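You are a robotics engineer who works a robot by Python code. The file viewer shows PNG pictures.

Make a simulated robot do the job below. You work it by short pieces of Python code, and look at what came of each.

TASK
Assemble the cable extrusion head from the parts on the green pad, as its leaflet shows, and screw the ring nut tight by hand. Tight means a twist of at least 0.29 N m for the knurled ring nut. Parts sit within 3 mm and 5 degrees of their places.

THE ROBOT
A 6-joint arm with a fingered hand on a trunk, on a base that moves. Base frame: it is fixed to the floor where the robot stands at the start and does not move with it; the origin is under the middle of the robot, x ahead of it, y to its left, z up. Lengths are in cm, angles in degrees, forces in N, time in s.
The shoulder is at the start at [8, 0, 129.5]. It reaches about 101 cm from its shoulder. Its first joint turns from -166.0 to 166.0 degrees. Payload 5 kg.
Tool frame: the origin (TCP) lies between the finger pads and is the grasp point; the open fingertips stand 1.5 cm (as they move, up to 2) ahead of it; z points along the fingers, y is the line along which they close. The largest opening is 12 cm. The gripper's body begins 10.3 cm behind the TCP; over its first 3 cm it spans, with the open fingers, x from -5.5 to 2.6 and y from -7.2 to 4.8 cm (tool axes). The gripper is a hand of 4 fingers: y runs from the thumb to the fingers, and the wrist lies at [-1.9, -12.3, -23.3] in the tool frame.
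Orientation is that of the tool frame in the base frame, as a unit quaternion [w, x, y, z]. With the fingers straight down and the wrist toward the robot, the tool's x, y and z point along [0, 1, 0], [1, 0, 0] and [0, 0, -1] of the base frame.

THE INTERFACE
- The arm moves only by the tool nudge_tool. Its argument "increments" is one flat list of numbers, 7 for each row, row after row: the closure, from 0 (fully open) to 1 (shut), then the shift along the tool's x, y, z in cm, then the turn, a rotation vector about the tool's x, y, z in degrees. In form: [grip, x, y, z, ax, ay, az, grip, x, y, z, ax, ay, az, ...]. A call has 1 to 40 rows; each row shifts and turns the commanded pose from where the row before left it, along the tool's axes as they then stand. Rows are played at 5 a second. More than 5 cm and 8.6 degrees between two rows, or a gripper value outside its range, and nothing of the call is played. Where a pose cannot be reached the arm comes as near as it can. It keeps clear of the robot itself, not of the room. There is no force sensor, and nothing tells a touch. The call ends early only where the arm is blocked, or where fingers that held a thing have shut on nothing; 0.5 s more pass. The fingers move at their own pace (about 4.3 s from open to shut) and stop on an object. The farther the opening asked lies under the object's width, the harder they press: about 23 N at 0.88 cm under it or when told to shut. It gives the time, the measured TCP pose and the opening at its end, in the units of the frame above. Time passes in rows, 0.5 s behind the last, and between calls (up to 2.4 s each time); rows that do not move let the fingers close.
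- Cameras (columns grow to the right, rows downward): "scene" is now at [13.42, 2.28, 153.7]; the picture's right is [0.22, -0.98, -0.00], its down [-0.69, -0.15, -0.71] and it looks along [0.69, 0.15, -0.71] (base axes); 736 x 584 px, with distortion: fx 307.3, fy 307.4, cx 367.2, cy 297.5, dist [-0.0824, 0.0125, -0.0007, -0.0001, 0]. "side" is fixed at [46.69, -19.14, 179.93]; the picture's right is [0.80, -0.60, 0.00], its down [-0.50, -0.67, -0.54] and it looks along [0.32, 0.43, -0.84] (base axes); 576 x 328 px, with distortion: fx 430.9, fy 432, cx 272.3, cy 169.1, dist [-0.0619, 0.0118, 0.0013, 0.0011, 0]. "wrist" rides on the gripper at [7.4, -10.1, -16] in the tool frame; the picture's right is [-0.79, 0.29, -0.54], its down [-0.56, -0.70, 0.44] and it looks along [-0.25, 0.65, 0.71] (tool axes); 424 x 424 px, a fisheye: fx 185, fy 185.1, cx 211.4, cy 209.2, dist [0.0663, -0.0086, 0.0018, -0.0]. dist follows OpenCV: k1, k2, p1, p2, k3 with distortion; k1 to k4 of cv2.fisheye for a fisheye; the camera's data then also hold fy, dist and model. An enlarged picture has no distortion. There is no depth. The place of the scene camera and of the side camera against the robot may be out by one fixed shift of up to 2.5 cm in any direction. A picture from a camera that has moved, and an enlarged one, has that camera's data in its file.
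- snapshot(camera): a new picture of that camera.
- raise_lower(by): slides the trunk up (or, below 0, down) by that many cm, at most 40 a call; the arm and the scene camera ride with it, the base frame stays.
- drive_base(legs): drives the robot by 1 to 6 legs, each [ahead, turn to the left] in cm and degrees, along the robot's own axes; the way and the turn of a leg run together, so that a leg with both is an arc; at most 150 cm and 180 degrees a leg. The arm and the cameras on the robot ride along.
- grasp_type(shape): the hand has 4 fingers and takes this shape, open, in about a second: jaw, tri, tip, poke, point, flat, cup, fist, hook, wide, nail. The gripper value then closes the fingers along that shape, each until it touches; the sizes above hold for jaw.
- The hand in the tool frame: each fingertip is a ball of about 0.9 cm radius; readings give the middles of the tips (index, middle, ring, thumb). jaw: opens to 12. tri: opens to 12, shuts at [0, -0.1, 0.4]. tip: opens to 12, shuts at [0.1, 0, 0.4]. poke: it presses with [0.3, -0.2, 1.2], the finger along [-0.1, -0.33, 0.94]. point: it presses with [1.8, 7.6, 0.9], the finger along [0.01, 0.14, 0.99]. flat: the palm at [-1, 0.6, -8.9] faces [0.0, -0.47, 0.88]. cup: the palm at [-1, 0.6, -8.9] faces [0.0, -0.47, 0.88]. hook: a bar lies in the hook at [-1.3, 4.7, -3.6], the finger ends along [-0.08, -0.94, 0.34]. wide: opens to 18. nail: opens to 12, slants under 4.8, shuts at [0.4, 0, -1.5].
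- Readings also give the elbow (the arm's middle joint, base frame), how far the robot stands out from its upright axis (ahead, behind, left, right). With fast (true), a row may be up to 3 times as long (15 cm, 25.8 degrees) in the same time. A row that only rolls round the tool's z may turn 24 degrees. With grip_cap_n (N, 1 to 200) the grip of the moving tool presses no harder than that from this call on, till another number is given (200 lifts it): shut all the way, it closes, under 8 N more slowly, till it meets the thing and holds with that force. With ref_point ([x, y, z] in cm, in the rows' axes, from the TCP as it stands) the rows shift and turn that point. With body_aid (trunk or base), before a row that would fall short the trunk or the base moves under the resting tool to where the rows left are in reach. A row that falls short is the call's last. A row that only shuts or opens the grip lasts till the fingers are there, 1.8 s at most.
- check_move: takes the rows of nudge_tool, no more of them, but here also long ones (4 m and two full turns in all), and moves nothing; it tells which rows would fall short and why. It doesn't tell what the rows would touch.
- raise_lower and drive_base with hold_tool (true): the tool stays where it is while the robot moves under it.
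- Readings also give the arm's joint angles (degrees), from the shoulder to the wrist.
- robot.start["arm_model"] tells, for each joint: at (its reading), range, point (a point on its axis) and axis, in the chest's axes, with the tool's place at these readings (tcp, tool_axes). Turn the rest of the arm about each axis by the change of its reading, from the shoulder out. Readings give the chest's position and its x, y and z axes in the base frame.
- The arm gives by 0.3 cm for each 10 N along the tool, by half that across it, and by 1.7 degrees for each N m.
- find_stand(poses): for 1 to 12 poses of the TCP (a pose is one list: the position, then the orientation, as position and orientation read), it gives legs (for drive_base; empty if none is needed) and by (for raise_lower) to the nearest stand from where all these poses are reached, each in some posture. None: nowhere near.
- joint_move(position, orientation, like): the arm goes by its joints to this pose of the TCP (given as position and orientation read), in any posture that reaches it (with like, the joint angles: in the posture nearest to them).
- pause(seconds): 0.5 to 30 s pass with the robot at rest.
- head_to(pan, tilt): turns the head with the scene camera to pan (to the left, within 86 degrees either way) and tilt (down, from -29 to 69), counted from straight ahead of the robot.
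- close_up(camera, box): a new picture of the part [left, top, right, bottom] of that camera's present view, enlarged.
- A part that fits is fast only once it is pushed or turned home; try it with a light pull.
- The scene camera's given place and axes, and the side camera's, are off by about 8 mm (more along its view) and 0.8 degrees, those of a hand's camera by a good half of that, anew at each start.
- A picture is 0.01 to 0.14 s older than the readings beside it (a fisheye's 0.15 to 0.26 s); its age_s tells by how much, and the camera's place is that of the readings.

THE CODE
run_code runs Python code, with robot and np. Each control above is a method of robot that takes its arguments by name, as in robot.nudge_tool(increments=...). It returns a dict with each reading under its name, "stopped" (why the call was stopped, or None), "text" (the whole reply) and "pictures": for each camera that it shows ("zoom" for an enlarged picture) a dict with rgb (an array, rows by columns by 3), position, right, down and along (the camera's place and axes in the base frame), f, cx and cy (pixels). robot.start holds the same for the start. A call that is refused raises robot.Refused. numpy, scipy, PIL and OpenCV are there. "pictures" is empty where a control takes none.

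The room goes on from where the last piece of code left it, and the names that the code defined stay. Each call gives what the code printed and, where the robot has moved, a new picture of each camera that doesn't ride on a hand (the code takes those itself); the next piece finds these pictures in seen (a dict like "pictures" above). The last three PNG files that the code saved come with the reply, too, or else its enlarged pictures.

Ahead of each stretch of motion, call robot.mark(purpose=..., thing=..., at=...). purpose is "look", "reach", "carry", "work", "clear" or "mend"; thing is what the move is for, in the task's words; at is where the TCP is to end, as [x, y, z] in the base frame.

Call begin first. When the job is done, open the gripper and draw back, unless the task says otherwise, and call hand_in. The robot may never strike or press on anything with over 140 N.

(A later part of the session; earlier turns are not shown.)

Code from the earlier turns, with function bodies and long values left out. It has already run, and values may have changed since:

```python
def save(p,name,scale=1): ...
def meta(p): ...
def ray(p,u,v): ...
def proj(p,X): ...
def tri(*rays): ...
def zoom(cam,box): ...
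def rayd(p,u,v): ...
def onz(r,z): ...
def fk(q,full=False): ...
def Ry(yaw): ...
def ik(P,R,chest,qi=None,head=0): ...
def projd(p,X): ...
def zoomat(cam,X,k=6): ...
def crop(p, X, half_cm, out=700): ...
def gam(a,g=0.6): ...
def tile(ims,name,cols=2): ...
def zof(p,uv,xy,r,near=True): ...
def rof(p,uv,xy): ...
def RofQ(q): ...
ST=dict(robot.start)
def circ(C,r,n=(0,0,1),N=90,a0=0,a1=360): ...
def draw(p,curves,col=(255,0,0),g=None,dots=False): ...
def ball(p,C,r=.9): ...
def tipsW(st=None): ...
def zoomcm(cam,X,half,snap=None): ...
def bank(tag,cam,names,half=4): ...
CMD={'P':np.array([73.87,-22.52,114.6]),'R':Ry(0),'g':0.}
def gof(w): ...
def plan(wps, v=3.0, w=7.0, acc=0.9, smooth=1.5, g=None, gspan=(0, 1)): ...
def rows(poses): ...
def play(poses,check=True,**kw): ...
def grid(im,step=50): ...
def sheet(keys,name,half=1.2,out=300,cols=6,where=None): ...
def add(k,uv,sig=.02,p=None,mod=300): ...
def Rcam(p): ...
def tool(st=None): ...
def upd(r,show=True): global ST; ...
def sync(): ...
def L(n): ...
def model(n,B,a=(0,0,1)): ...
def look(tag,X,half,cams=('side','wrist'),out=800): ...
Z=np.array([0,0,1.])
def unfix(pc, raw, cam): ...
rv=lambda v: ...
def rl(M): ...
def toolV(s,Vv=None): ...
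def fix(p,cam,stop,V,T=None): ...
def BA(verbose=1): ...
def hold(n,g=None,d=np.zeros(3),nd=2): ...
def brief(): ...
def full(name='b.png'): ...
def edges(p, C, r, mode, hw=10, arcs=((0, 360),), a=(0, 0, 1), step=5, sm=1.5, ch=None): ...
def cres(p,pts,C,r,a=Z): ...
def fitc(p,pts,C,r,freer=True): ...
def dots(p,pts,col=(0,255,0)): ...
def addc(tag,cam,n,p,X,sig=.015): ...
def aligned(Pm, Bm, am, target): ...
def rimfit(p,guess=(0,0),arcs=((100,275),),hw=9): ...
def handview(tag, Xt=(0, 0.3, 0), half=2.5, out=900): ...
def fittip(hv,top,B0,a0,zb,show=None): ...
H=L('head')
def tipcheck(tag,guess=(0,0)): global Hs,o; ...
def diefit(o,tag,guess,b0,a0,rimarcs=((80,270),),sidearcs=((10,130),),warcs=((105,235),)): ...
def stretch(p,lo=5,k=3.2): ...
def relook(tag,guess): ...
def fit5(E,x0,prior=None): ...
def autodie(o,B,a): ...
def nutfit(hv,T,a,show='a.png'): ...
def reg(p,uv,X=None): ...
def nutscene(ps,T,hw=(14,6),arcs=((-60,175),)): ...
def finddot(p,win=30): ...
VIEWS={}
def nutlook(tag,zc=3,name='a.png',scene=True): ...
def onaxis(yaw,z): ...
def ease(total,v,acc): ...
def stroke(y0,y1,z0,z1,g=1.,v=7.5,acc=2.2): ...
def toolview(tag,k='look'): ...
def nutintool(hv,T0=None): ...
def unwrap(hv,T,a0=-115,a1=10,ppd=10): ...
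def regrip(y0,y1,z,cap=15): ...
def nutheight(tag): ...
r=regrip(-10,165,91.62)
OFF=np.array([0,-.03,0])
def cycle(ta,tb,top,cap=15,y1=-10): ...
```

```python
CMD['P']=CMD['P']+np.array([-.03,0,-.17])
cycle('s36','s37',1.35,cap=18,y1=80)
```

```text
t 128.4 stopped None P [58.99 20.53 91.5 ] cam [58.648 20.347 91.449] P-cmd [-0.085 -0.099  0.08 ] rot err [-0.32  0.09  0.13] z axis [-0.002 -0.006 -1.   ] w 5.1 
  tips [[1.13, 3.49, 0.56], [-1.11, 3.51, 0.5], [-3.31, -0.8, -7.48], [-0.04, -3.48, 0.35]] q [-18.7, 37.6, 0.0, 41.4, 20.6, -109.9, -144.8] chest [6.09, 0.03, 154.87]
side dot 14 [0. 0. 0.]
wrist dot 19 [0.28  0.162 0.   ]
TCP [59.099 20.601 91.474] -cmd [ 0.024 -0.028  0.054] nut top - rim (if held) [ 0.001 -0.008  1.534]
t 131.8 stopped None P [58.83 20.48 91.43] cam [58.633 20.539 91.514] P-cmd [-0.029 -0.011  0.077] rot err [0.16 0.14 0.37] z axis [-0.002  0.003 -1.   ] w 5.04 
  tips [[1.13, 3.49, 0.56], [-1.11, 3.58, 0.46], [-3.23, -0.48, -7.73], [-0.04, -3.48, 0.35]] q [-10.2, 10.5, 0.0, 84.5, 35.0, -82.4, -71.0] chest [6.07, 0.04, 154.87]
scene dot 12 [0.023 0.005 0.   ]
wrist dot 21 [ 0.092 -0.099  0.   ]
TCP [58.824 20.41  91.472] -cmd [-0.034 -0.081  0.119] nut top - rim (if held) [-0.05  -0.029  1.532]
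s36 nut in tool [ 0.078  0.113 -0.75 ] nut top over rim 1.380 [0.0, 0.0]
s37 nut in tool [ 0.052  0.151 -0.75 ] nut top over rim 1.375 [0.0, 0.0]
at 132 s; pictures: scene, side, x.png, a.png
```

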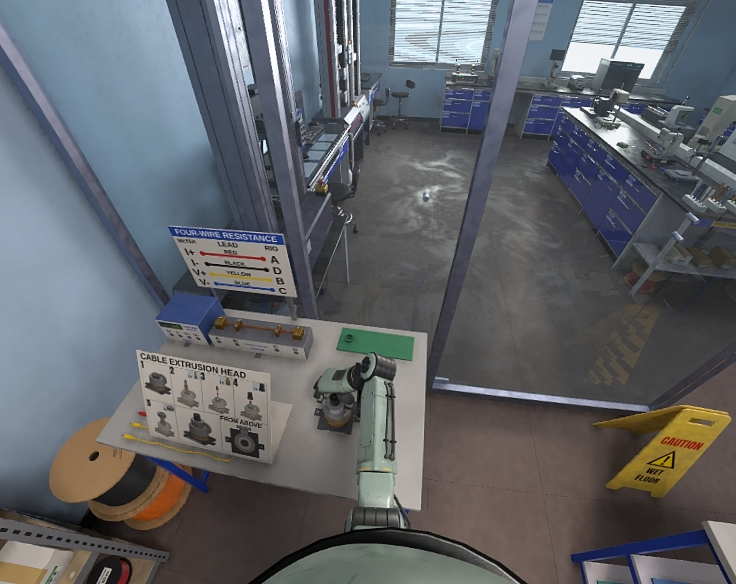

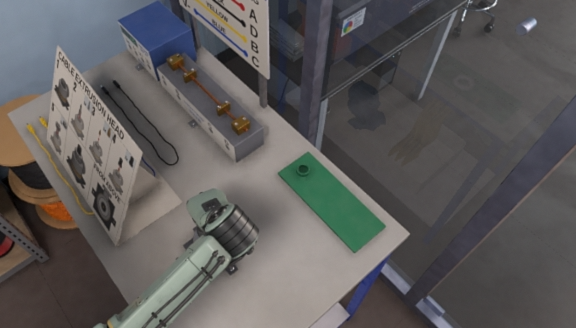

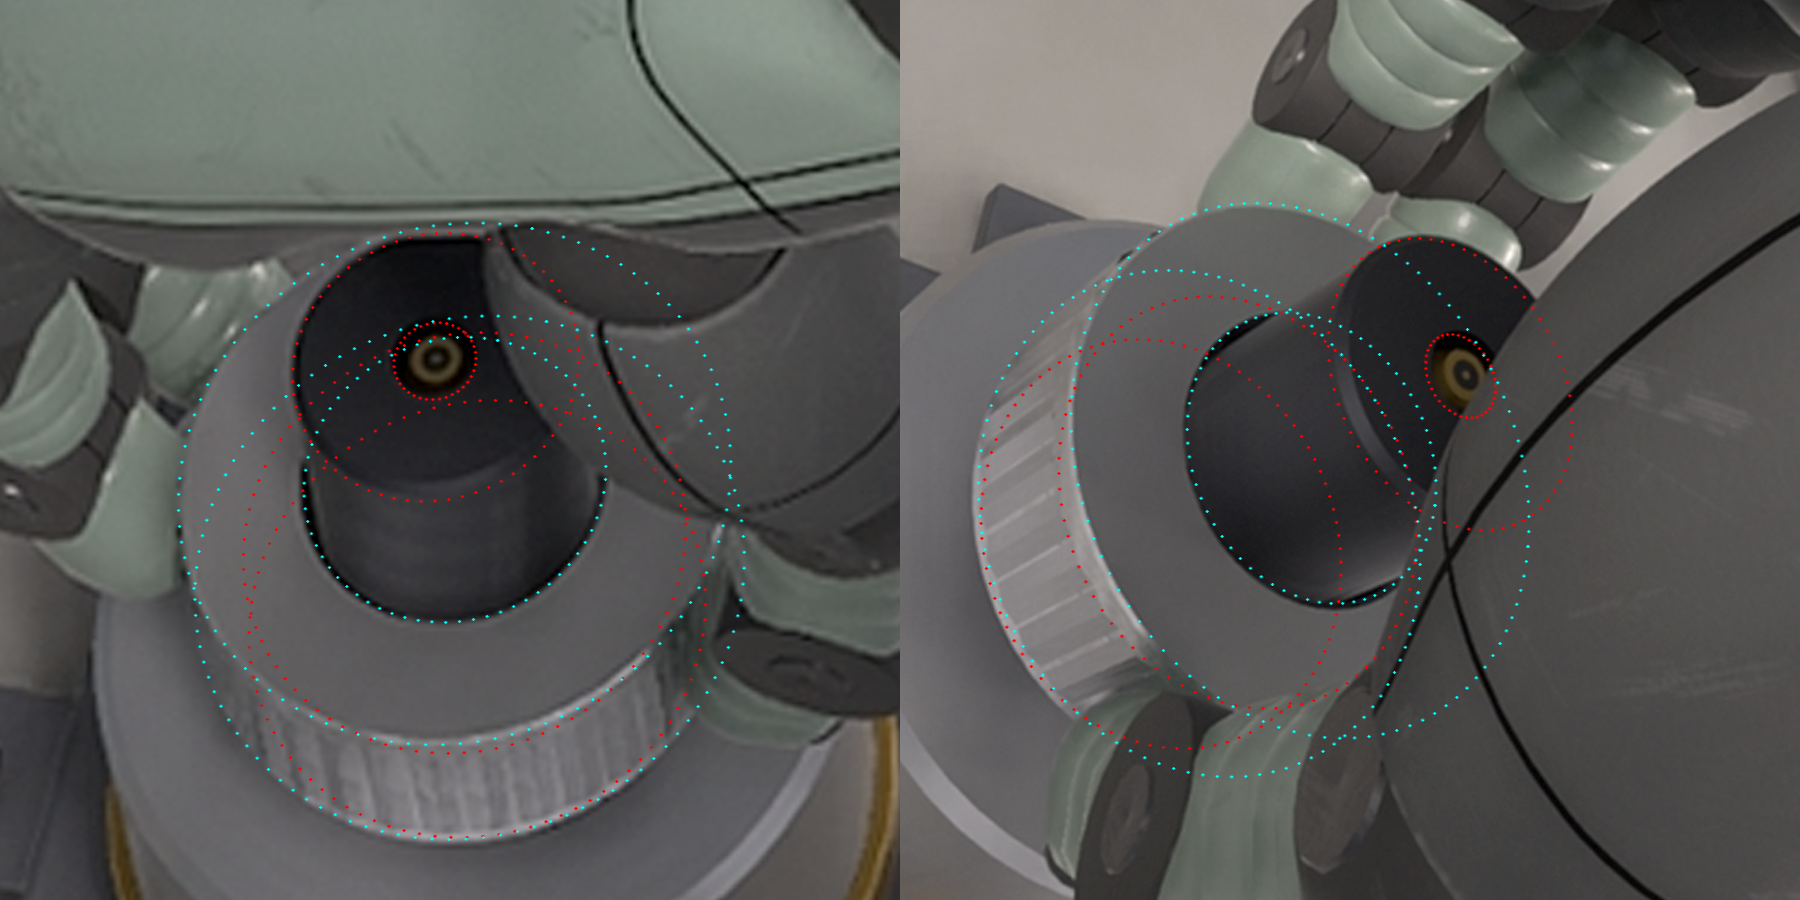

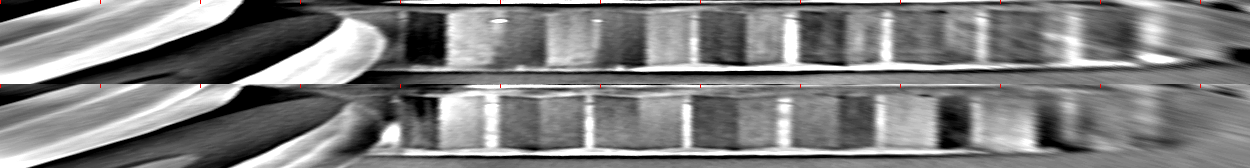

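```python
z=CMD['P'][2]
play(stroke(80,-10,z,z-.05),check=False)
o,P,R=nutlook('s38',2,'x.png',scene=False)
tile([nutheight(t) for t in ('s36','s37','s38')],'a.png',1)
```

```text
t 135.3 stopped None P [58.68 20.66 91.35] cam [58.764 20.741 91.273] P-cmd [-0.024 -0.051  0.047] rot err [0.38 0.06 0.16] z axis [-0.001  0.007 -1.   ] w 5.14 
  tips [[1.13, 3.49, 0.56], [-1.07, 3.53, 0.43], [-3.23, -0.48, -7.73], [-0.04, -3.48, 0.35]] q [-32.7, 0.3, 0.0, 96.9, -25.3, -70.0, 45.5] chest [6.09, 0.08, 154.87]
side dot 0 [0. 0. 0.]
wrist dot 59 [ 0.021 -0.022  0.   ]
TCP [58.743 20.678 91.311] -cmd [ 0.038 -0.033  0.008] nut top - rim (if held) [0.062 0.009 1.371]
s36 nut in tool [ 0.078  0.113 -0.75 ] nut top over rim 1.380 [0.0, 0.0]
s37 nut in tool [ 0.052  0.151 -0.75 ] nut top over rim 1.375 [0.0, 0.0]
s38 nut in tool [ 0.056  0.122 -0.75 ] nut top over rim 1.300 [0.01, 0.01]
at 135 s; pictures: scene, side, x.png, a.png
```

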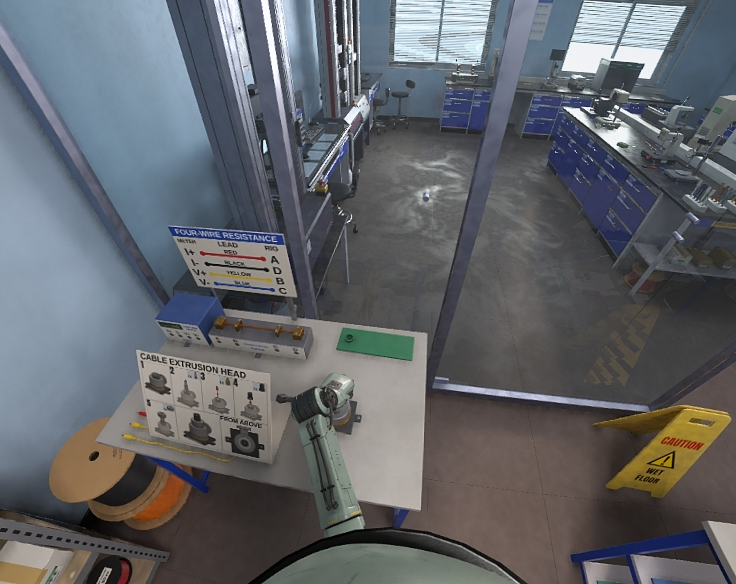

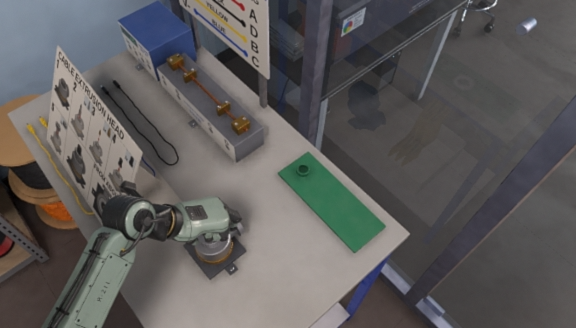

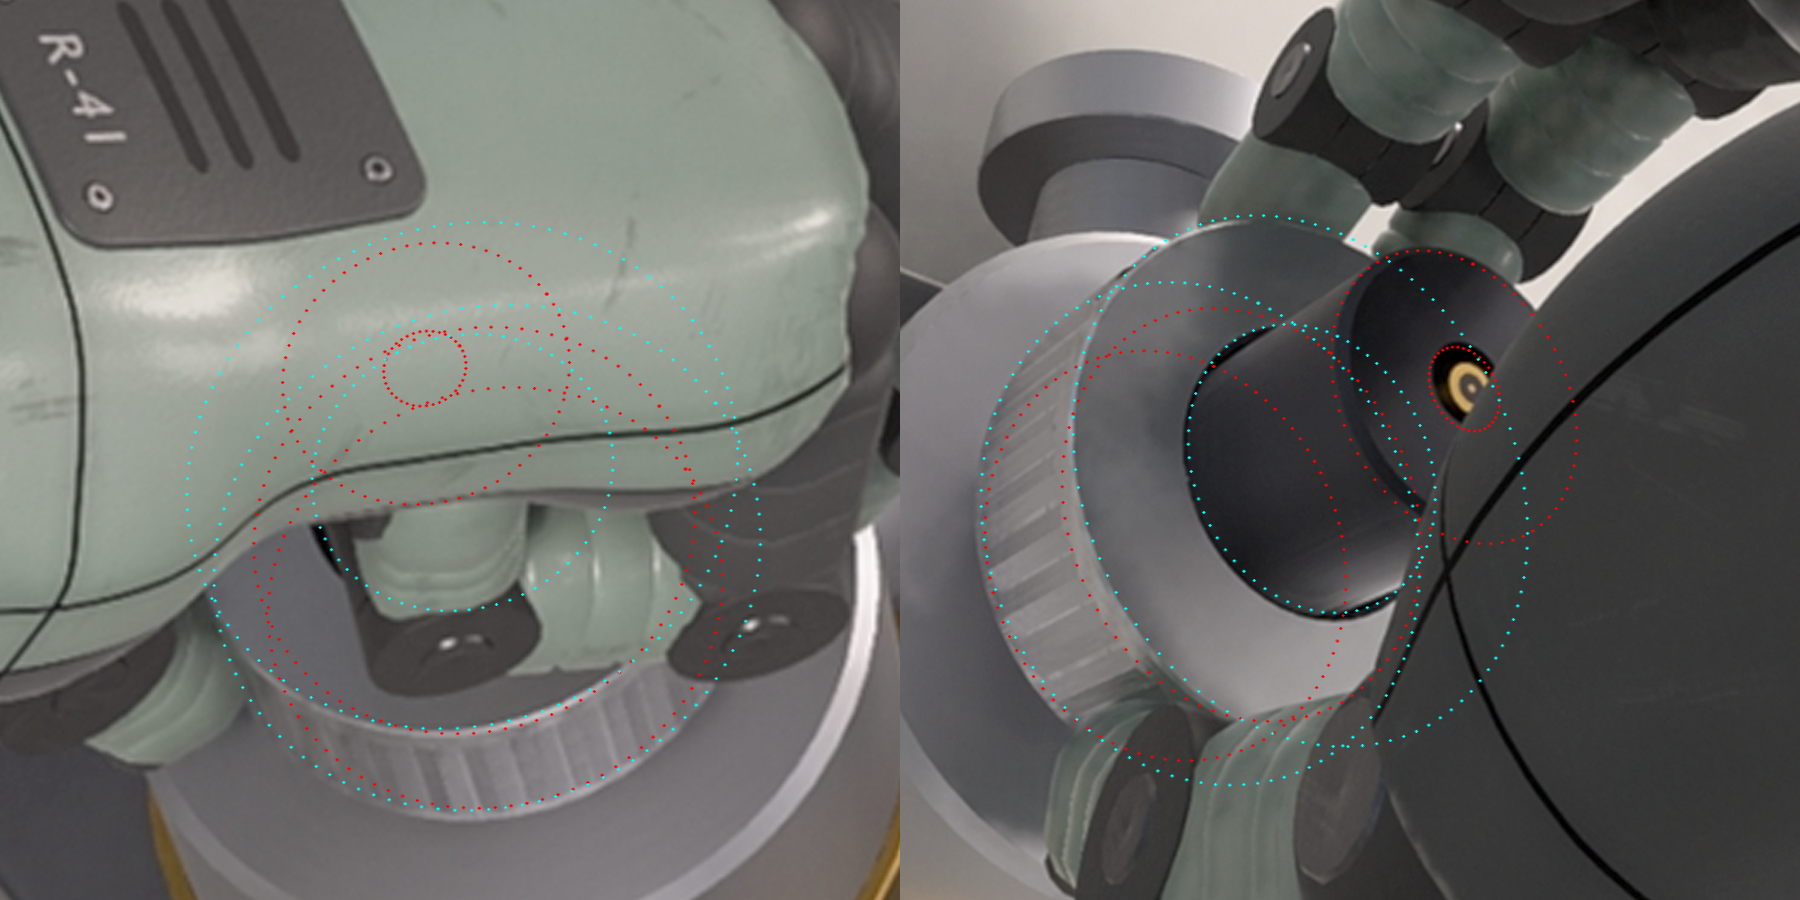

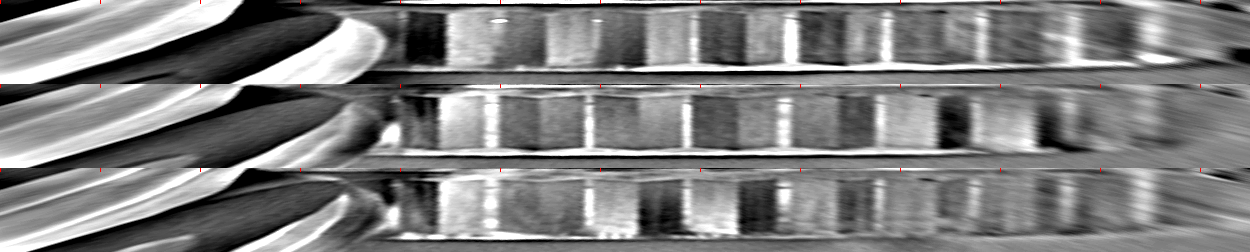

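```python
cycle('s39','s40',1.25,cap=18,y1=80)
```

```text
t 142.6 stopped None P [59.11 20.49 91.44] cam [58.865 20.458 91.322] P-cmd [ 0.035 -0.139  0.12 ] rot err [-0.17  0.01  0.28] z axis [-0.    -0.003 -1.   ] w 5.05 
  tips [[1.3, 3.64, 0.45], [-1.09, 3.58, 0.53], [-3.34, -0.8, -7.16], [0.05, -3.39, 0.35]] q [-18.7, 37.9, 0.0, 40.8, 20.5, -109.7, -145.0] chest [6.08, 0.03, 154.87]
side dot 14 [0. 0. 0.]
wrist dot 19 [0.171 0.214 0.   ]
TCP [59.159 20.688 91.381] -cmd [0.084 0.06  0.061] nut top - rim (if held) [0.059 0.077 1.441]
t 146.0 stopped None P [58.91 20.29 91.41] cam [58.759 20.448 91.391] P-cmd [ 0.051 -0.201  0.157] rot err [0.09 0.09 0.3 ] z axis [-0.001  0.002 -1.   ] w 5.03 
  tips [[1.3, 3.64, 0.45], [-1.09, 3.58, 0.53], [-3.34, -0.52, -7.75], [0.05, -3.39, 0.35]] q [-10.0, 10.5, 0.0, 84.4, 35.1, -82.4, -71.2] chest [6.1, 0.08, 154.87]
scene dot 12 [0.017 0.002 0.   ]
wrist dot 23 [0.164 0.016 0.   ]
TCP [58.999 20.385 91.401] -cmd [ 0.14  -0.106  0.148] nut top - rim (if held) [ 0.124 -0.054  1.461]
s39 nut in tool [ 0.16   0.166 -0.75 ] nut top over rim 1.317 [0.0, 0.0]
s40 nut in tool [-0.07   0.085 -0.75 ] nut top over rim 1.467 [0.14, 0.14]
at 146 s; pictures: scene, side, x.png, a.png
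```

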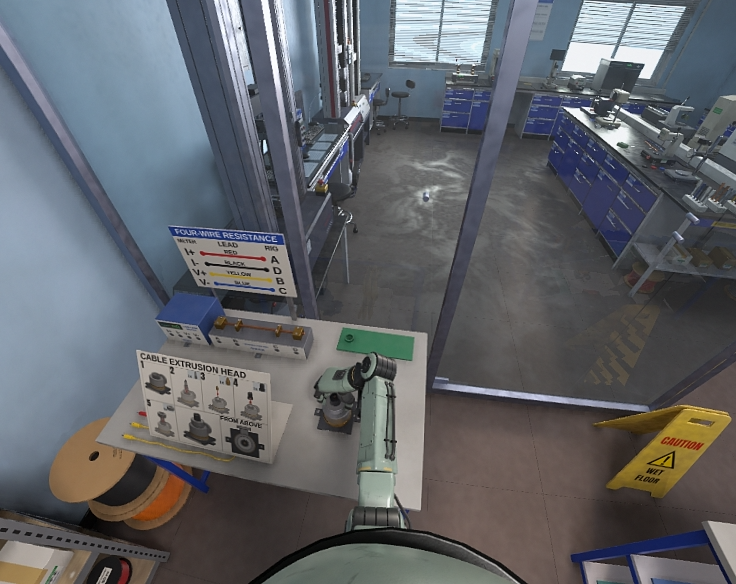

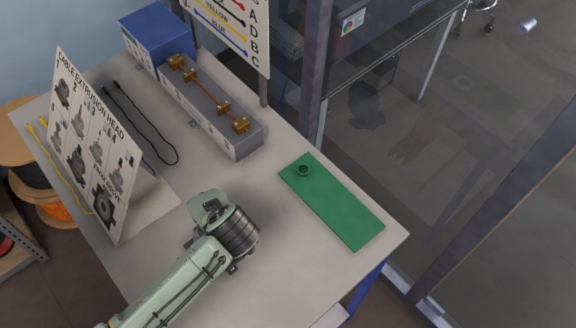

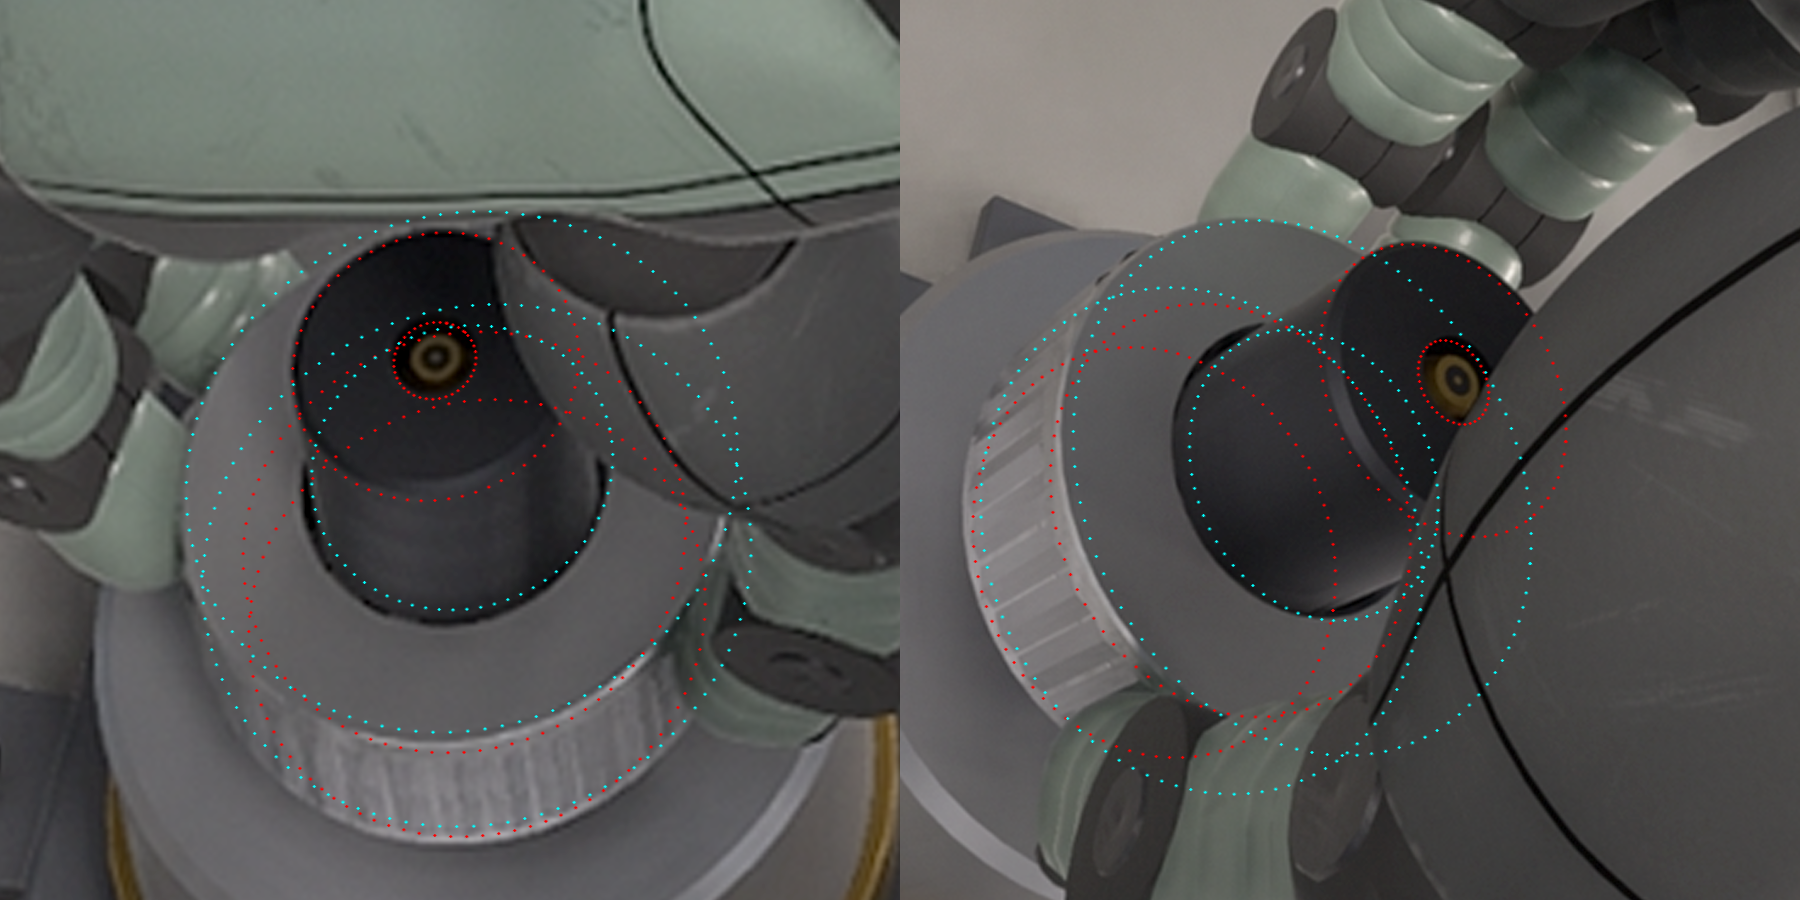

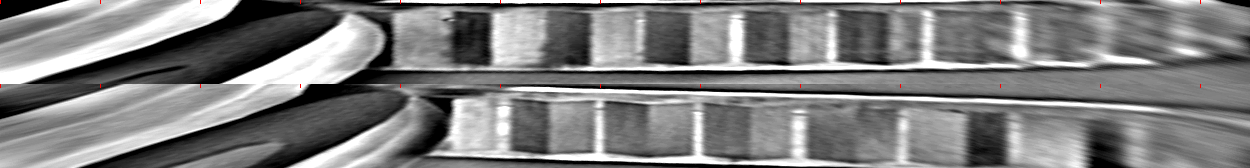

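```python
def nutheight(tag,top=1.3):
    o,P,R=VIEWS[tag];p=o['wrist'];hv=toolview(tag);T=nutintool(hv,R.T@(H+top*Z-P))
    X,err=tri((p['position'],(lambda d:d/np.linalg.norm(d))(P+R@T-p['position'])),(H,Z));print(tag,'nut in tool',T,'nut top over rim %.3f'%(X[2]-H[2]),err);return unwrap(hv,T)
tile([nutheight(t) for t in ('s36','s37','s38','s39','s40')],'a.png',1)
```

```text
s36 nut in tool [-0.006  0.246 -0.516] nut top over rim 1.347 [0.0, 0.0]
s37 nut in tool [-0.031  0.283 -0.518] nut top over rim 1.342 [0.01, 0.01]
s38 nut in tool [ 0.03   0.161 -0.679] nut top over rim 1.289 [0.02, 0.02]
s39 nut in tool [ 0.111  0.246 -0.609] nut top over rim 1.296 [0.0, 0.0]
s40 nut in tool [ 0.173  0.236 -0.589] nut top over rim 1.277 [0.01, 0.01]
at 146 s; pictures: a.png
```

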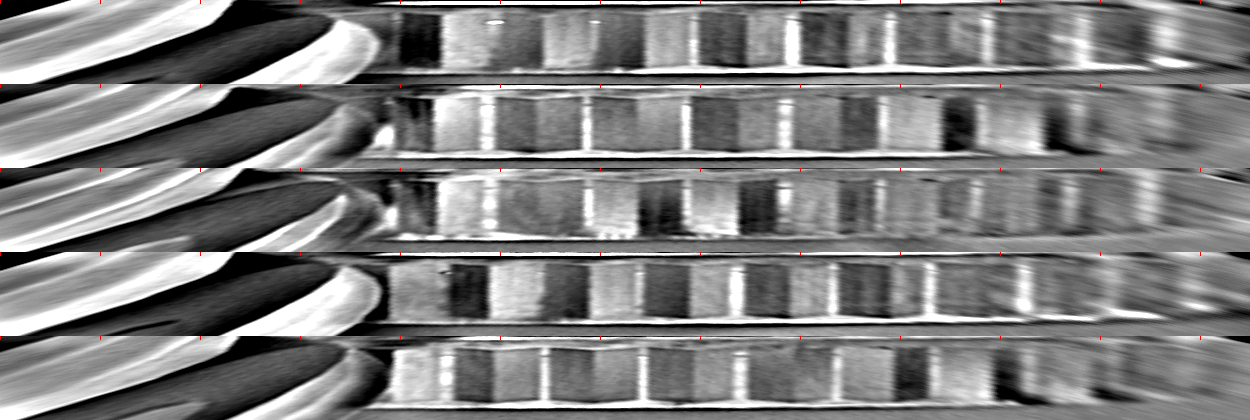

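```python
z=CMD['P'][2]
play(stroke(80,-10,z,z-.04),check=False)
o,P,R=nutlook('s41',2,'x.png',scene=False)
tile([nutheight(t,1.22) for t in ('s39','s40','s41')],'a.png',1)
```

```text
t 149.5 stopped None P [58.8  20.51 91.36] cam [58.767 20.733 91.301] P-cmd [ 0.096 -0.201  0.147] rot err [ 0.02 -0.16  0.05] z axis [ 0.003  0.    -1.   ] w 4.93 
  tips [[1.15, 3.36, 0.55], [-1.16, 3.54, 0.5], [-3.34, -0.52, -7.75], [0.03, -3.51, 0.43]] q [-32.9, 0.5, 0.0, 96.7, -25.7, -70.2, 45.7] chest [6.06, 0.04, 154.86]
side dot 0 [0. 0. 0.]
wrist dot 66 [ 0.01  -0.011  0.   ]
TCP [58.794 20.611 91.331] -cmd [ 0.089 -0.1    0.117] nut top - rim (if held) [ 0.11  -0.054  1.391]
s39 nut in tool [ 0.082  0.291 -0.529] nut top over rim 1.285 [0.0, 0.0]
s40 nut in tool [ 0.145  0.281 -0.509] nut top over rim 1.265 [0.01, 0.01]
s41 nut in tool [ 0.09   0.099 -0.579] nut top over rim 1.200 [0.02, 0.02]
at 149 s; pictures: scene, side, x.png, a.png
```

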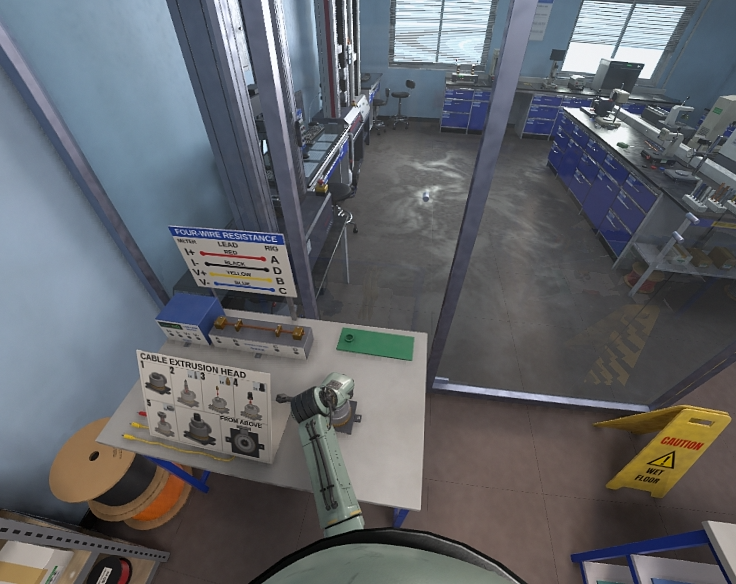

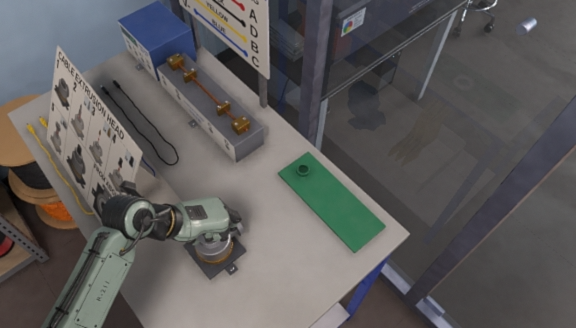

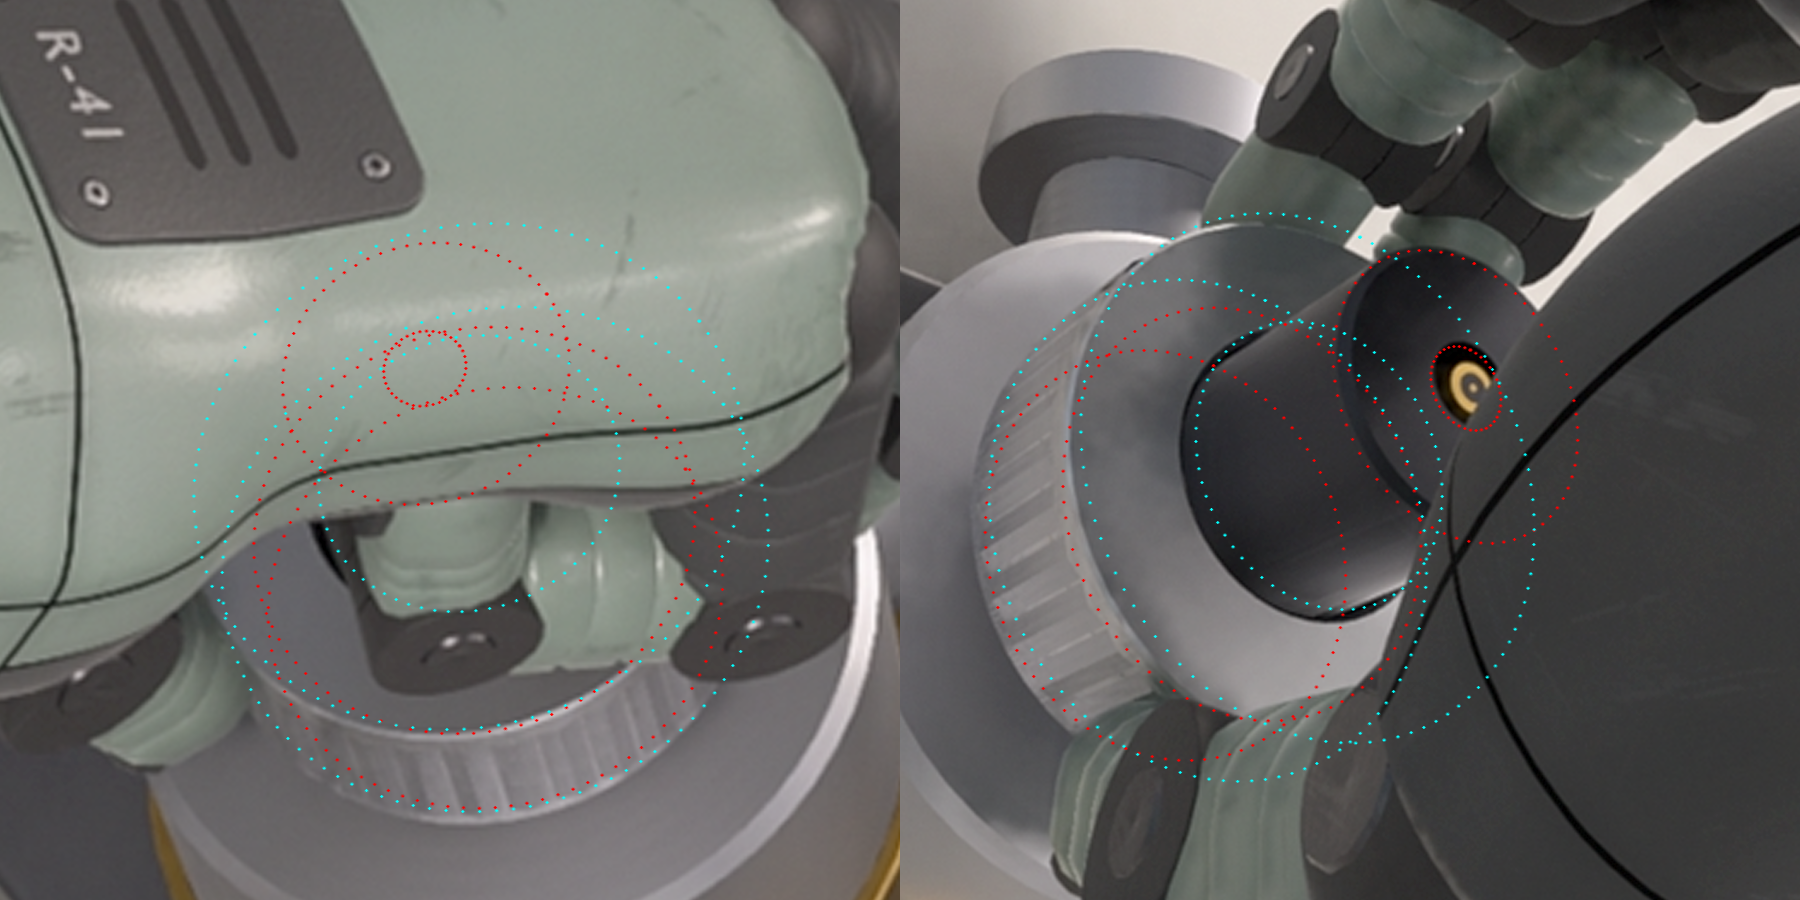

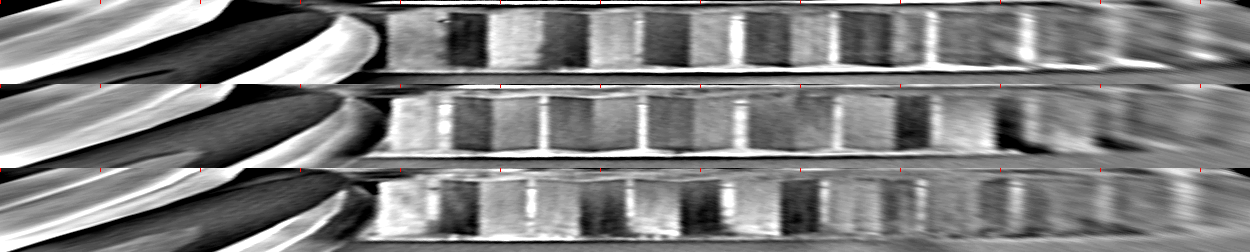

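```python
CMD['P']=CMD['P']+np.array([.11,-.06,.1])
def cycle(ta,tb,top,cap=15,y1=-10):
    z=H[2]+top-.66
    r=regrip(-10,165,z,cap)
    o,P,R=nutlook(ta,2,'x.png',scene=False)
    if not r['stopped'] and 4.6<ST['grip_width']<5.6:
        play(stroke(165,y1,z-.02,z-.02-.2*(165-y1)/360),check=False)
        o,P,R=nutlook(tb,2,'x.png',scene=y1>50)
    tile([nutheight(t,top) for t in (ta,tb) if t in VIEWS],'a.png',1)
cycle('s42','s43',1.2,cap=20,y1=85)
```

```text
t 157.0 stopped None P [59.05 20.38 91.37] cam [58.715 20.276 91.269] P-cmd [-0.025 -0.249  0.14 ] rot err [ 0.1  -0.05  0.27] z axis [ 0.001  0.002 -1.   ] w 5.07 
  tips [[1.2, 3.37, 0.38], [-1.09, 3.5, 0.38], [-3.29, -0.81, -7.31], [-0.05, -3.54, 0.26]] q [-18.6, 37.4, 0.0, 41.6, 20.7, -109.9, -145.2] chest [6.09, 0.05, 154.87]
side dot 14 [0. 0. 0.]
wrist dot 13 [0.189 0.24  0.   ]
TCP [59.072 20.568 91.32 ] -cmd [-0.004 -0.061  0.089] nut top - rim (if held) [-0.029 -0.047  1.379]
t 160.2 stopped None P [58.84 20.35 91.3 ] cam [58.609 20.472 91.273] P-cmd [-0.035 -0.139  0.134] rot err [ 0.05 -0.18  0.28] z axis [ 0.003  0.001 -1.   ] w 5.0 
  tips [[1.22, 3.59, 0.47], [-1.08, 3.46, 0.49], [-3.29, -0.56, -7.73], [-0.03, -3.34, 0.34]] q [-10.1, 11.8, 0.0, 82.5, 35.8, -84.6, -75.7] chest [6.08, 0.04, 154.87]
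scene dot 15 [0.016 0.01  0.   ]
wrist dot 19 [0.185 0.077 0.   ]
TCP [58.91  20.488 91.287] -cmd [ 0.035 -0.001  0.121] nut top - rim (if held) [0.013 0.05  1.347]
s42 nut in tool [-0.046  0.175 -0.571] nut top over rim 1.191 [0.01, 0.01]
s43 nut in tool [ 0.009  0.153 -0.603] nut top over rim 1.210 [0.01, 0.01]
at 160 s; pictures: scene, side, x.png, a.png
```

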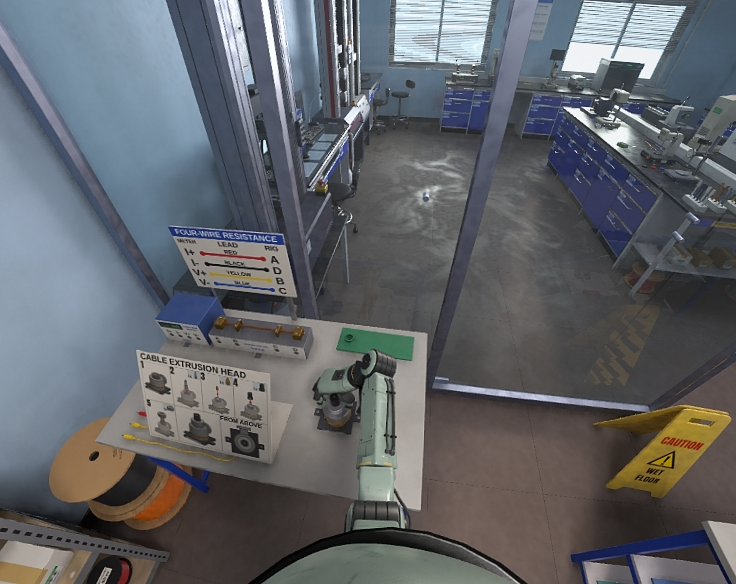

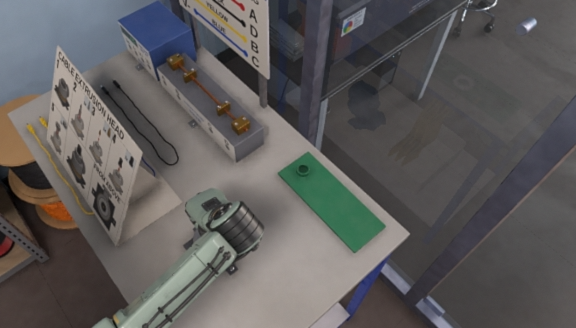

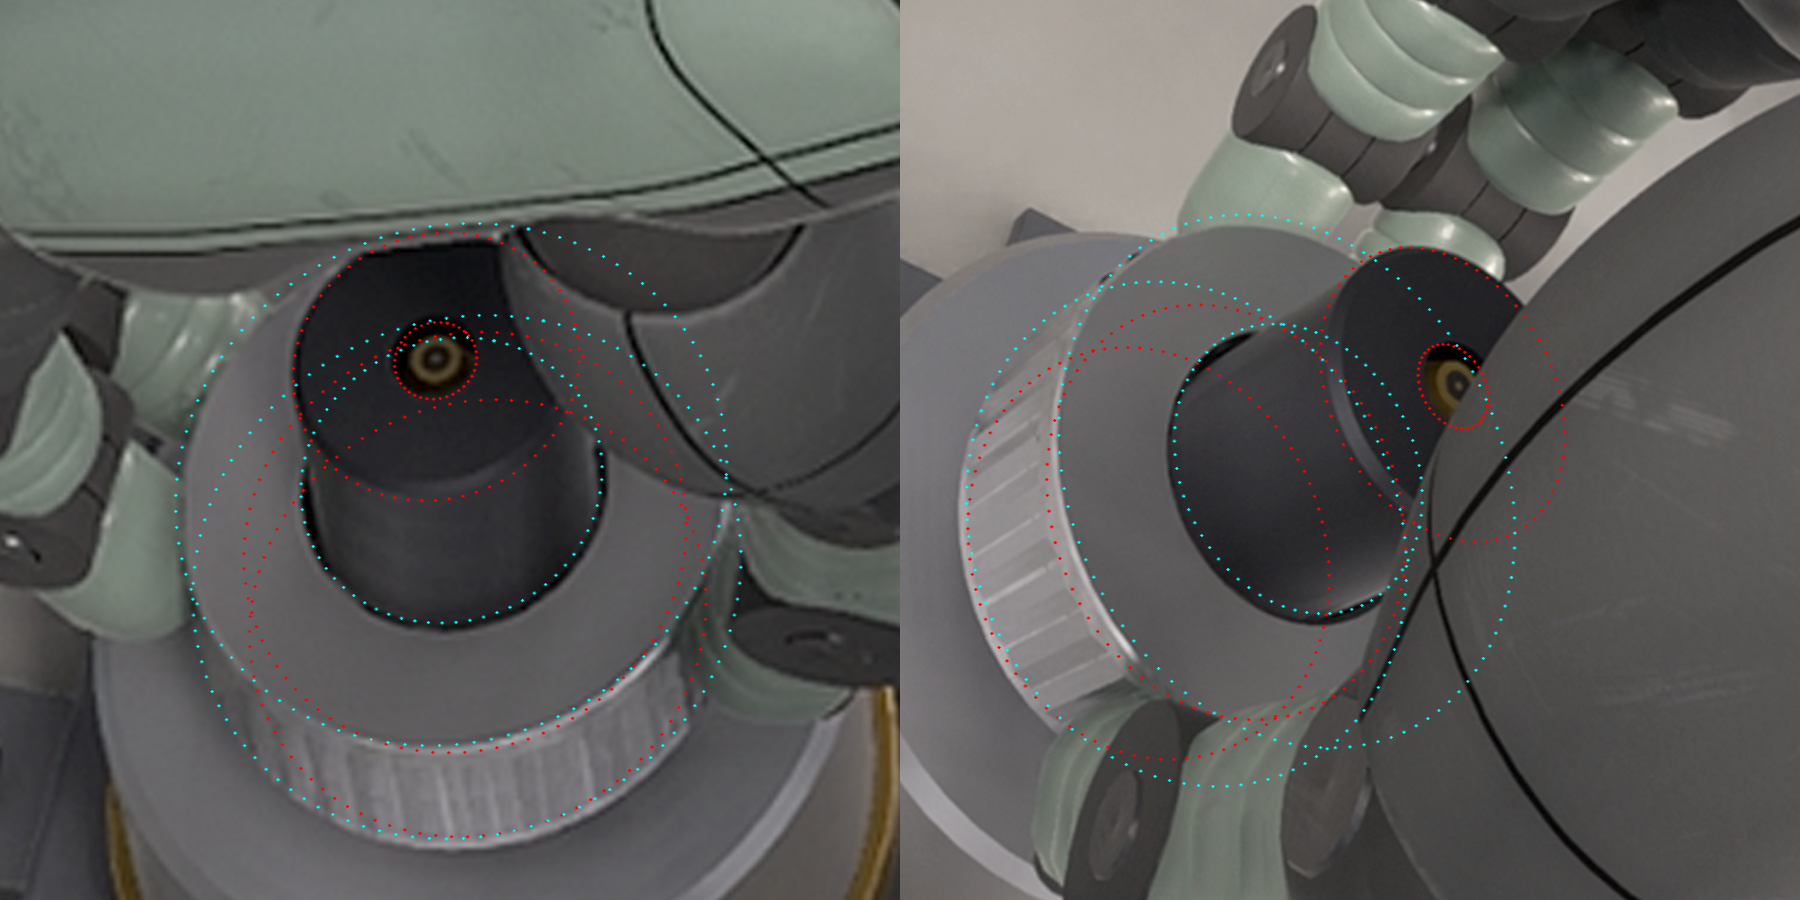

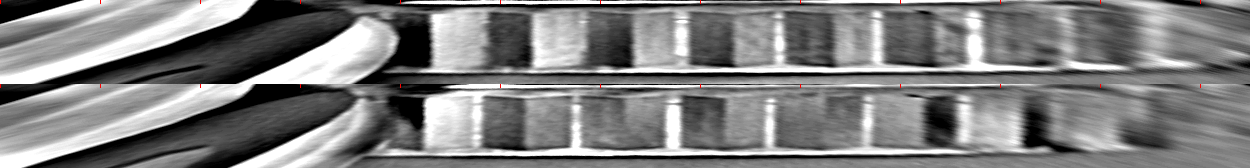

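```python
z=CMD['P'][2]
play(stroke(85,-10,z,z-.04),check=False)
o,P,R=nutlook('s44',2,'x.png',scene=False)
tile([nutheight(t,1.15) for t in ('s42','s43','s44')],'a.png',1)
```

```text
t 163.6 stopped None P [58.71 20.21 91.31] cam [58.835 20.205 91.256] P-cmd [ 0.006 -0.501  0.184] rot err [ 0.09 -0.51  0.89] z axis [ 0.009  0.002 -1.   ] w 4.83 
  tips [[1.0, 3.61, 0.51], [-1.17, 3.15, 0.45], [-3.29, -0.45, -7.8], [-0.22, -3.34, 0.27]] q [-32.4, -0.2, 0.0, 97.2, -25.4, -69.1, 44.6] chest [5.99, -0.11, 154.97]
side dot 0 [0. 0. 0.]
wrist dot 68 [-0.027 -0.09   0.   ]
TCP [58.745 20.118 91.283] -cmd [ 0.041 -0.593  0.157] nut top - rim (if held) [ 0.058 -0.545  1.344]
s42 nut in tool [-0.065  0.203 -0.521] nut top over rim 1.184 [0.01, 0.01]
s43 nut in tool [-0.009  0.181 -0.553] nut top over rim 1.202 [0.01, 0.01]
s44 nut in tool [ 0.581  0.096 -0.555] nut top over rim 1.161 [0.02, 0.02]
at 164 s; pictures: scene, side, x.png, a.png
```

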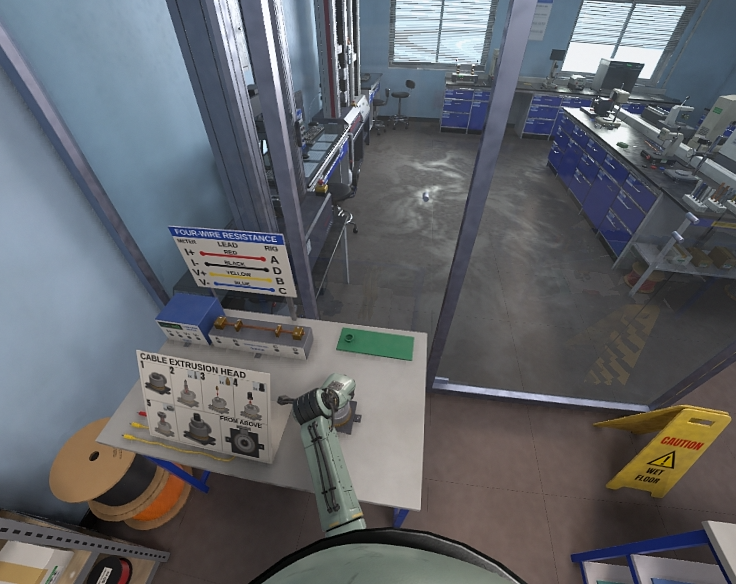

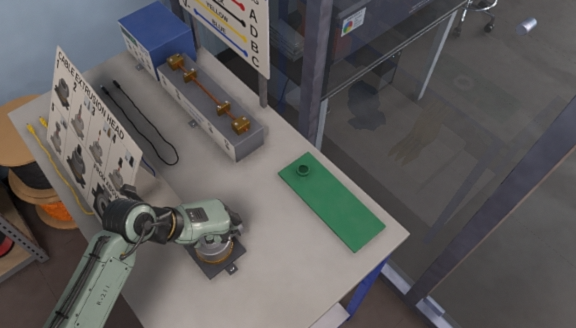

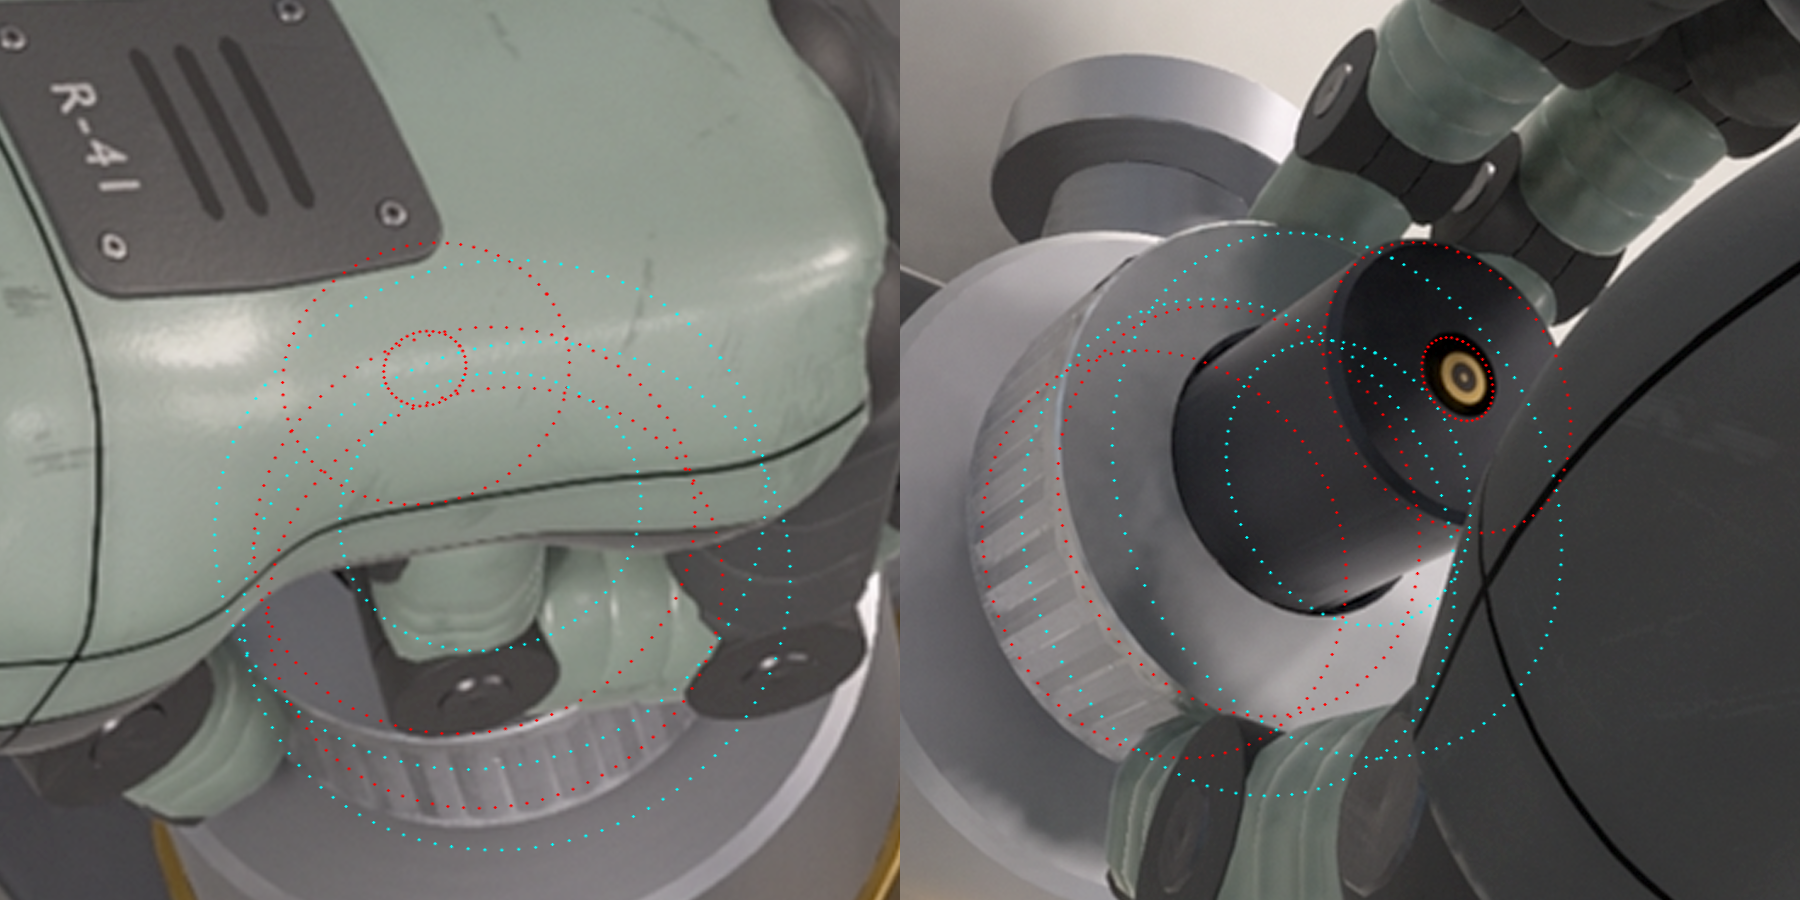

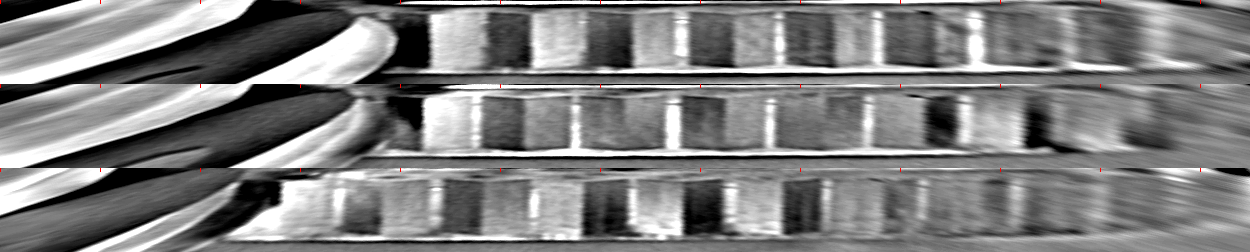

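```python
P0,R0_=CMD['P'].copy(),CMD['R'].copy();z=H[2]+1.16-.75
ps=[(P0,Ry(-10+y),gof(w)) for y,w in [(.5,5.5),(1,6.2),(2,6.9),(5,7.3)]]+[(*onaxis(y,z),gof(w)) for y,w in [(1,7.3),(8,7.3),(14,7.0),(18,6.8),(20,6.8)]]
play(ps,check=False)
o,P,R=nutlook('s45',2,'x.png',scene=False);print('axis in tool',R.T@(H+1.16*Z-P))
```

```text
t 165.6 stopped None P [58.82 20.45 91.39] cam [58.746 20.765 91.335] P-cmd [ 0.107 -0.163  0.29 ] rot err [-0.   -0.12  0.2 ] z axis [ 0.002 -0.    -1.   ] w 6.71 
  tips [[1.12, 4.28, 0.51], [-1.17, 4.2, 0.5], [-3.34, -0.92, -6.64], [-0.04, -4.25, 0.39]] q [-23.1, -1.9, 0.0, 99.2, -2.0, -60.2, 3.2] chest [6.0, -0.03, 154.84]
side dot 1 [0. 0. 0.]
wrist dot 60 [-0.064 -0.125  0.   ]
TCP [58.72  20.483 91.363] -cmd [ 0.007 -0.13   0.262] nut top - rim (if held) [ 0.017 -0.074  1.423]
axis in tool [ 0.095  0.219 -0.487]
at 166 s; pictures: scene, side, x.png
```

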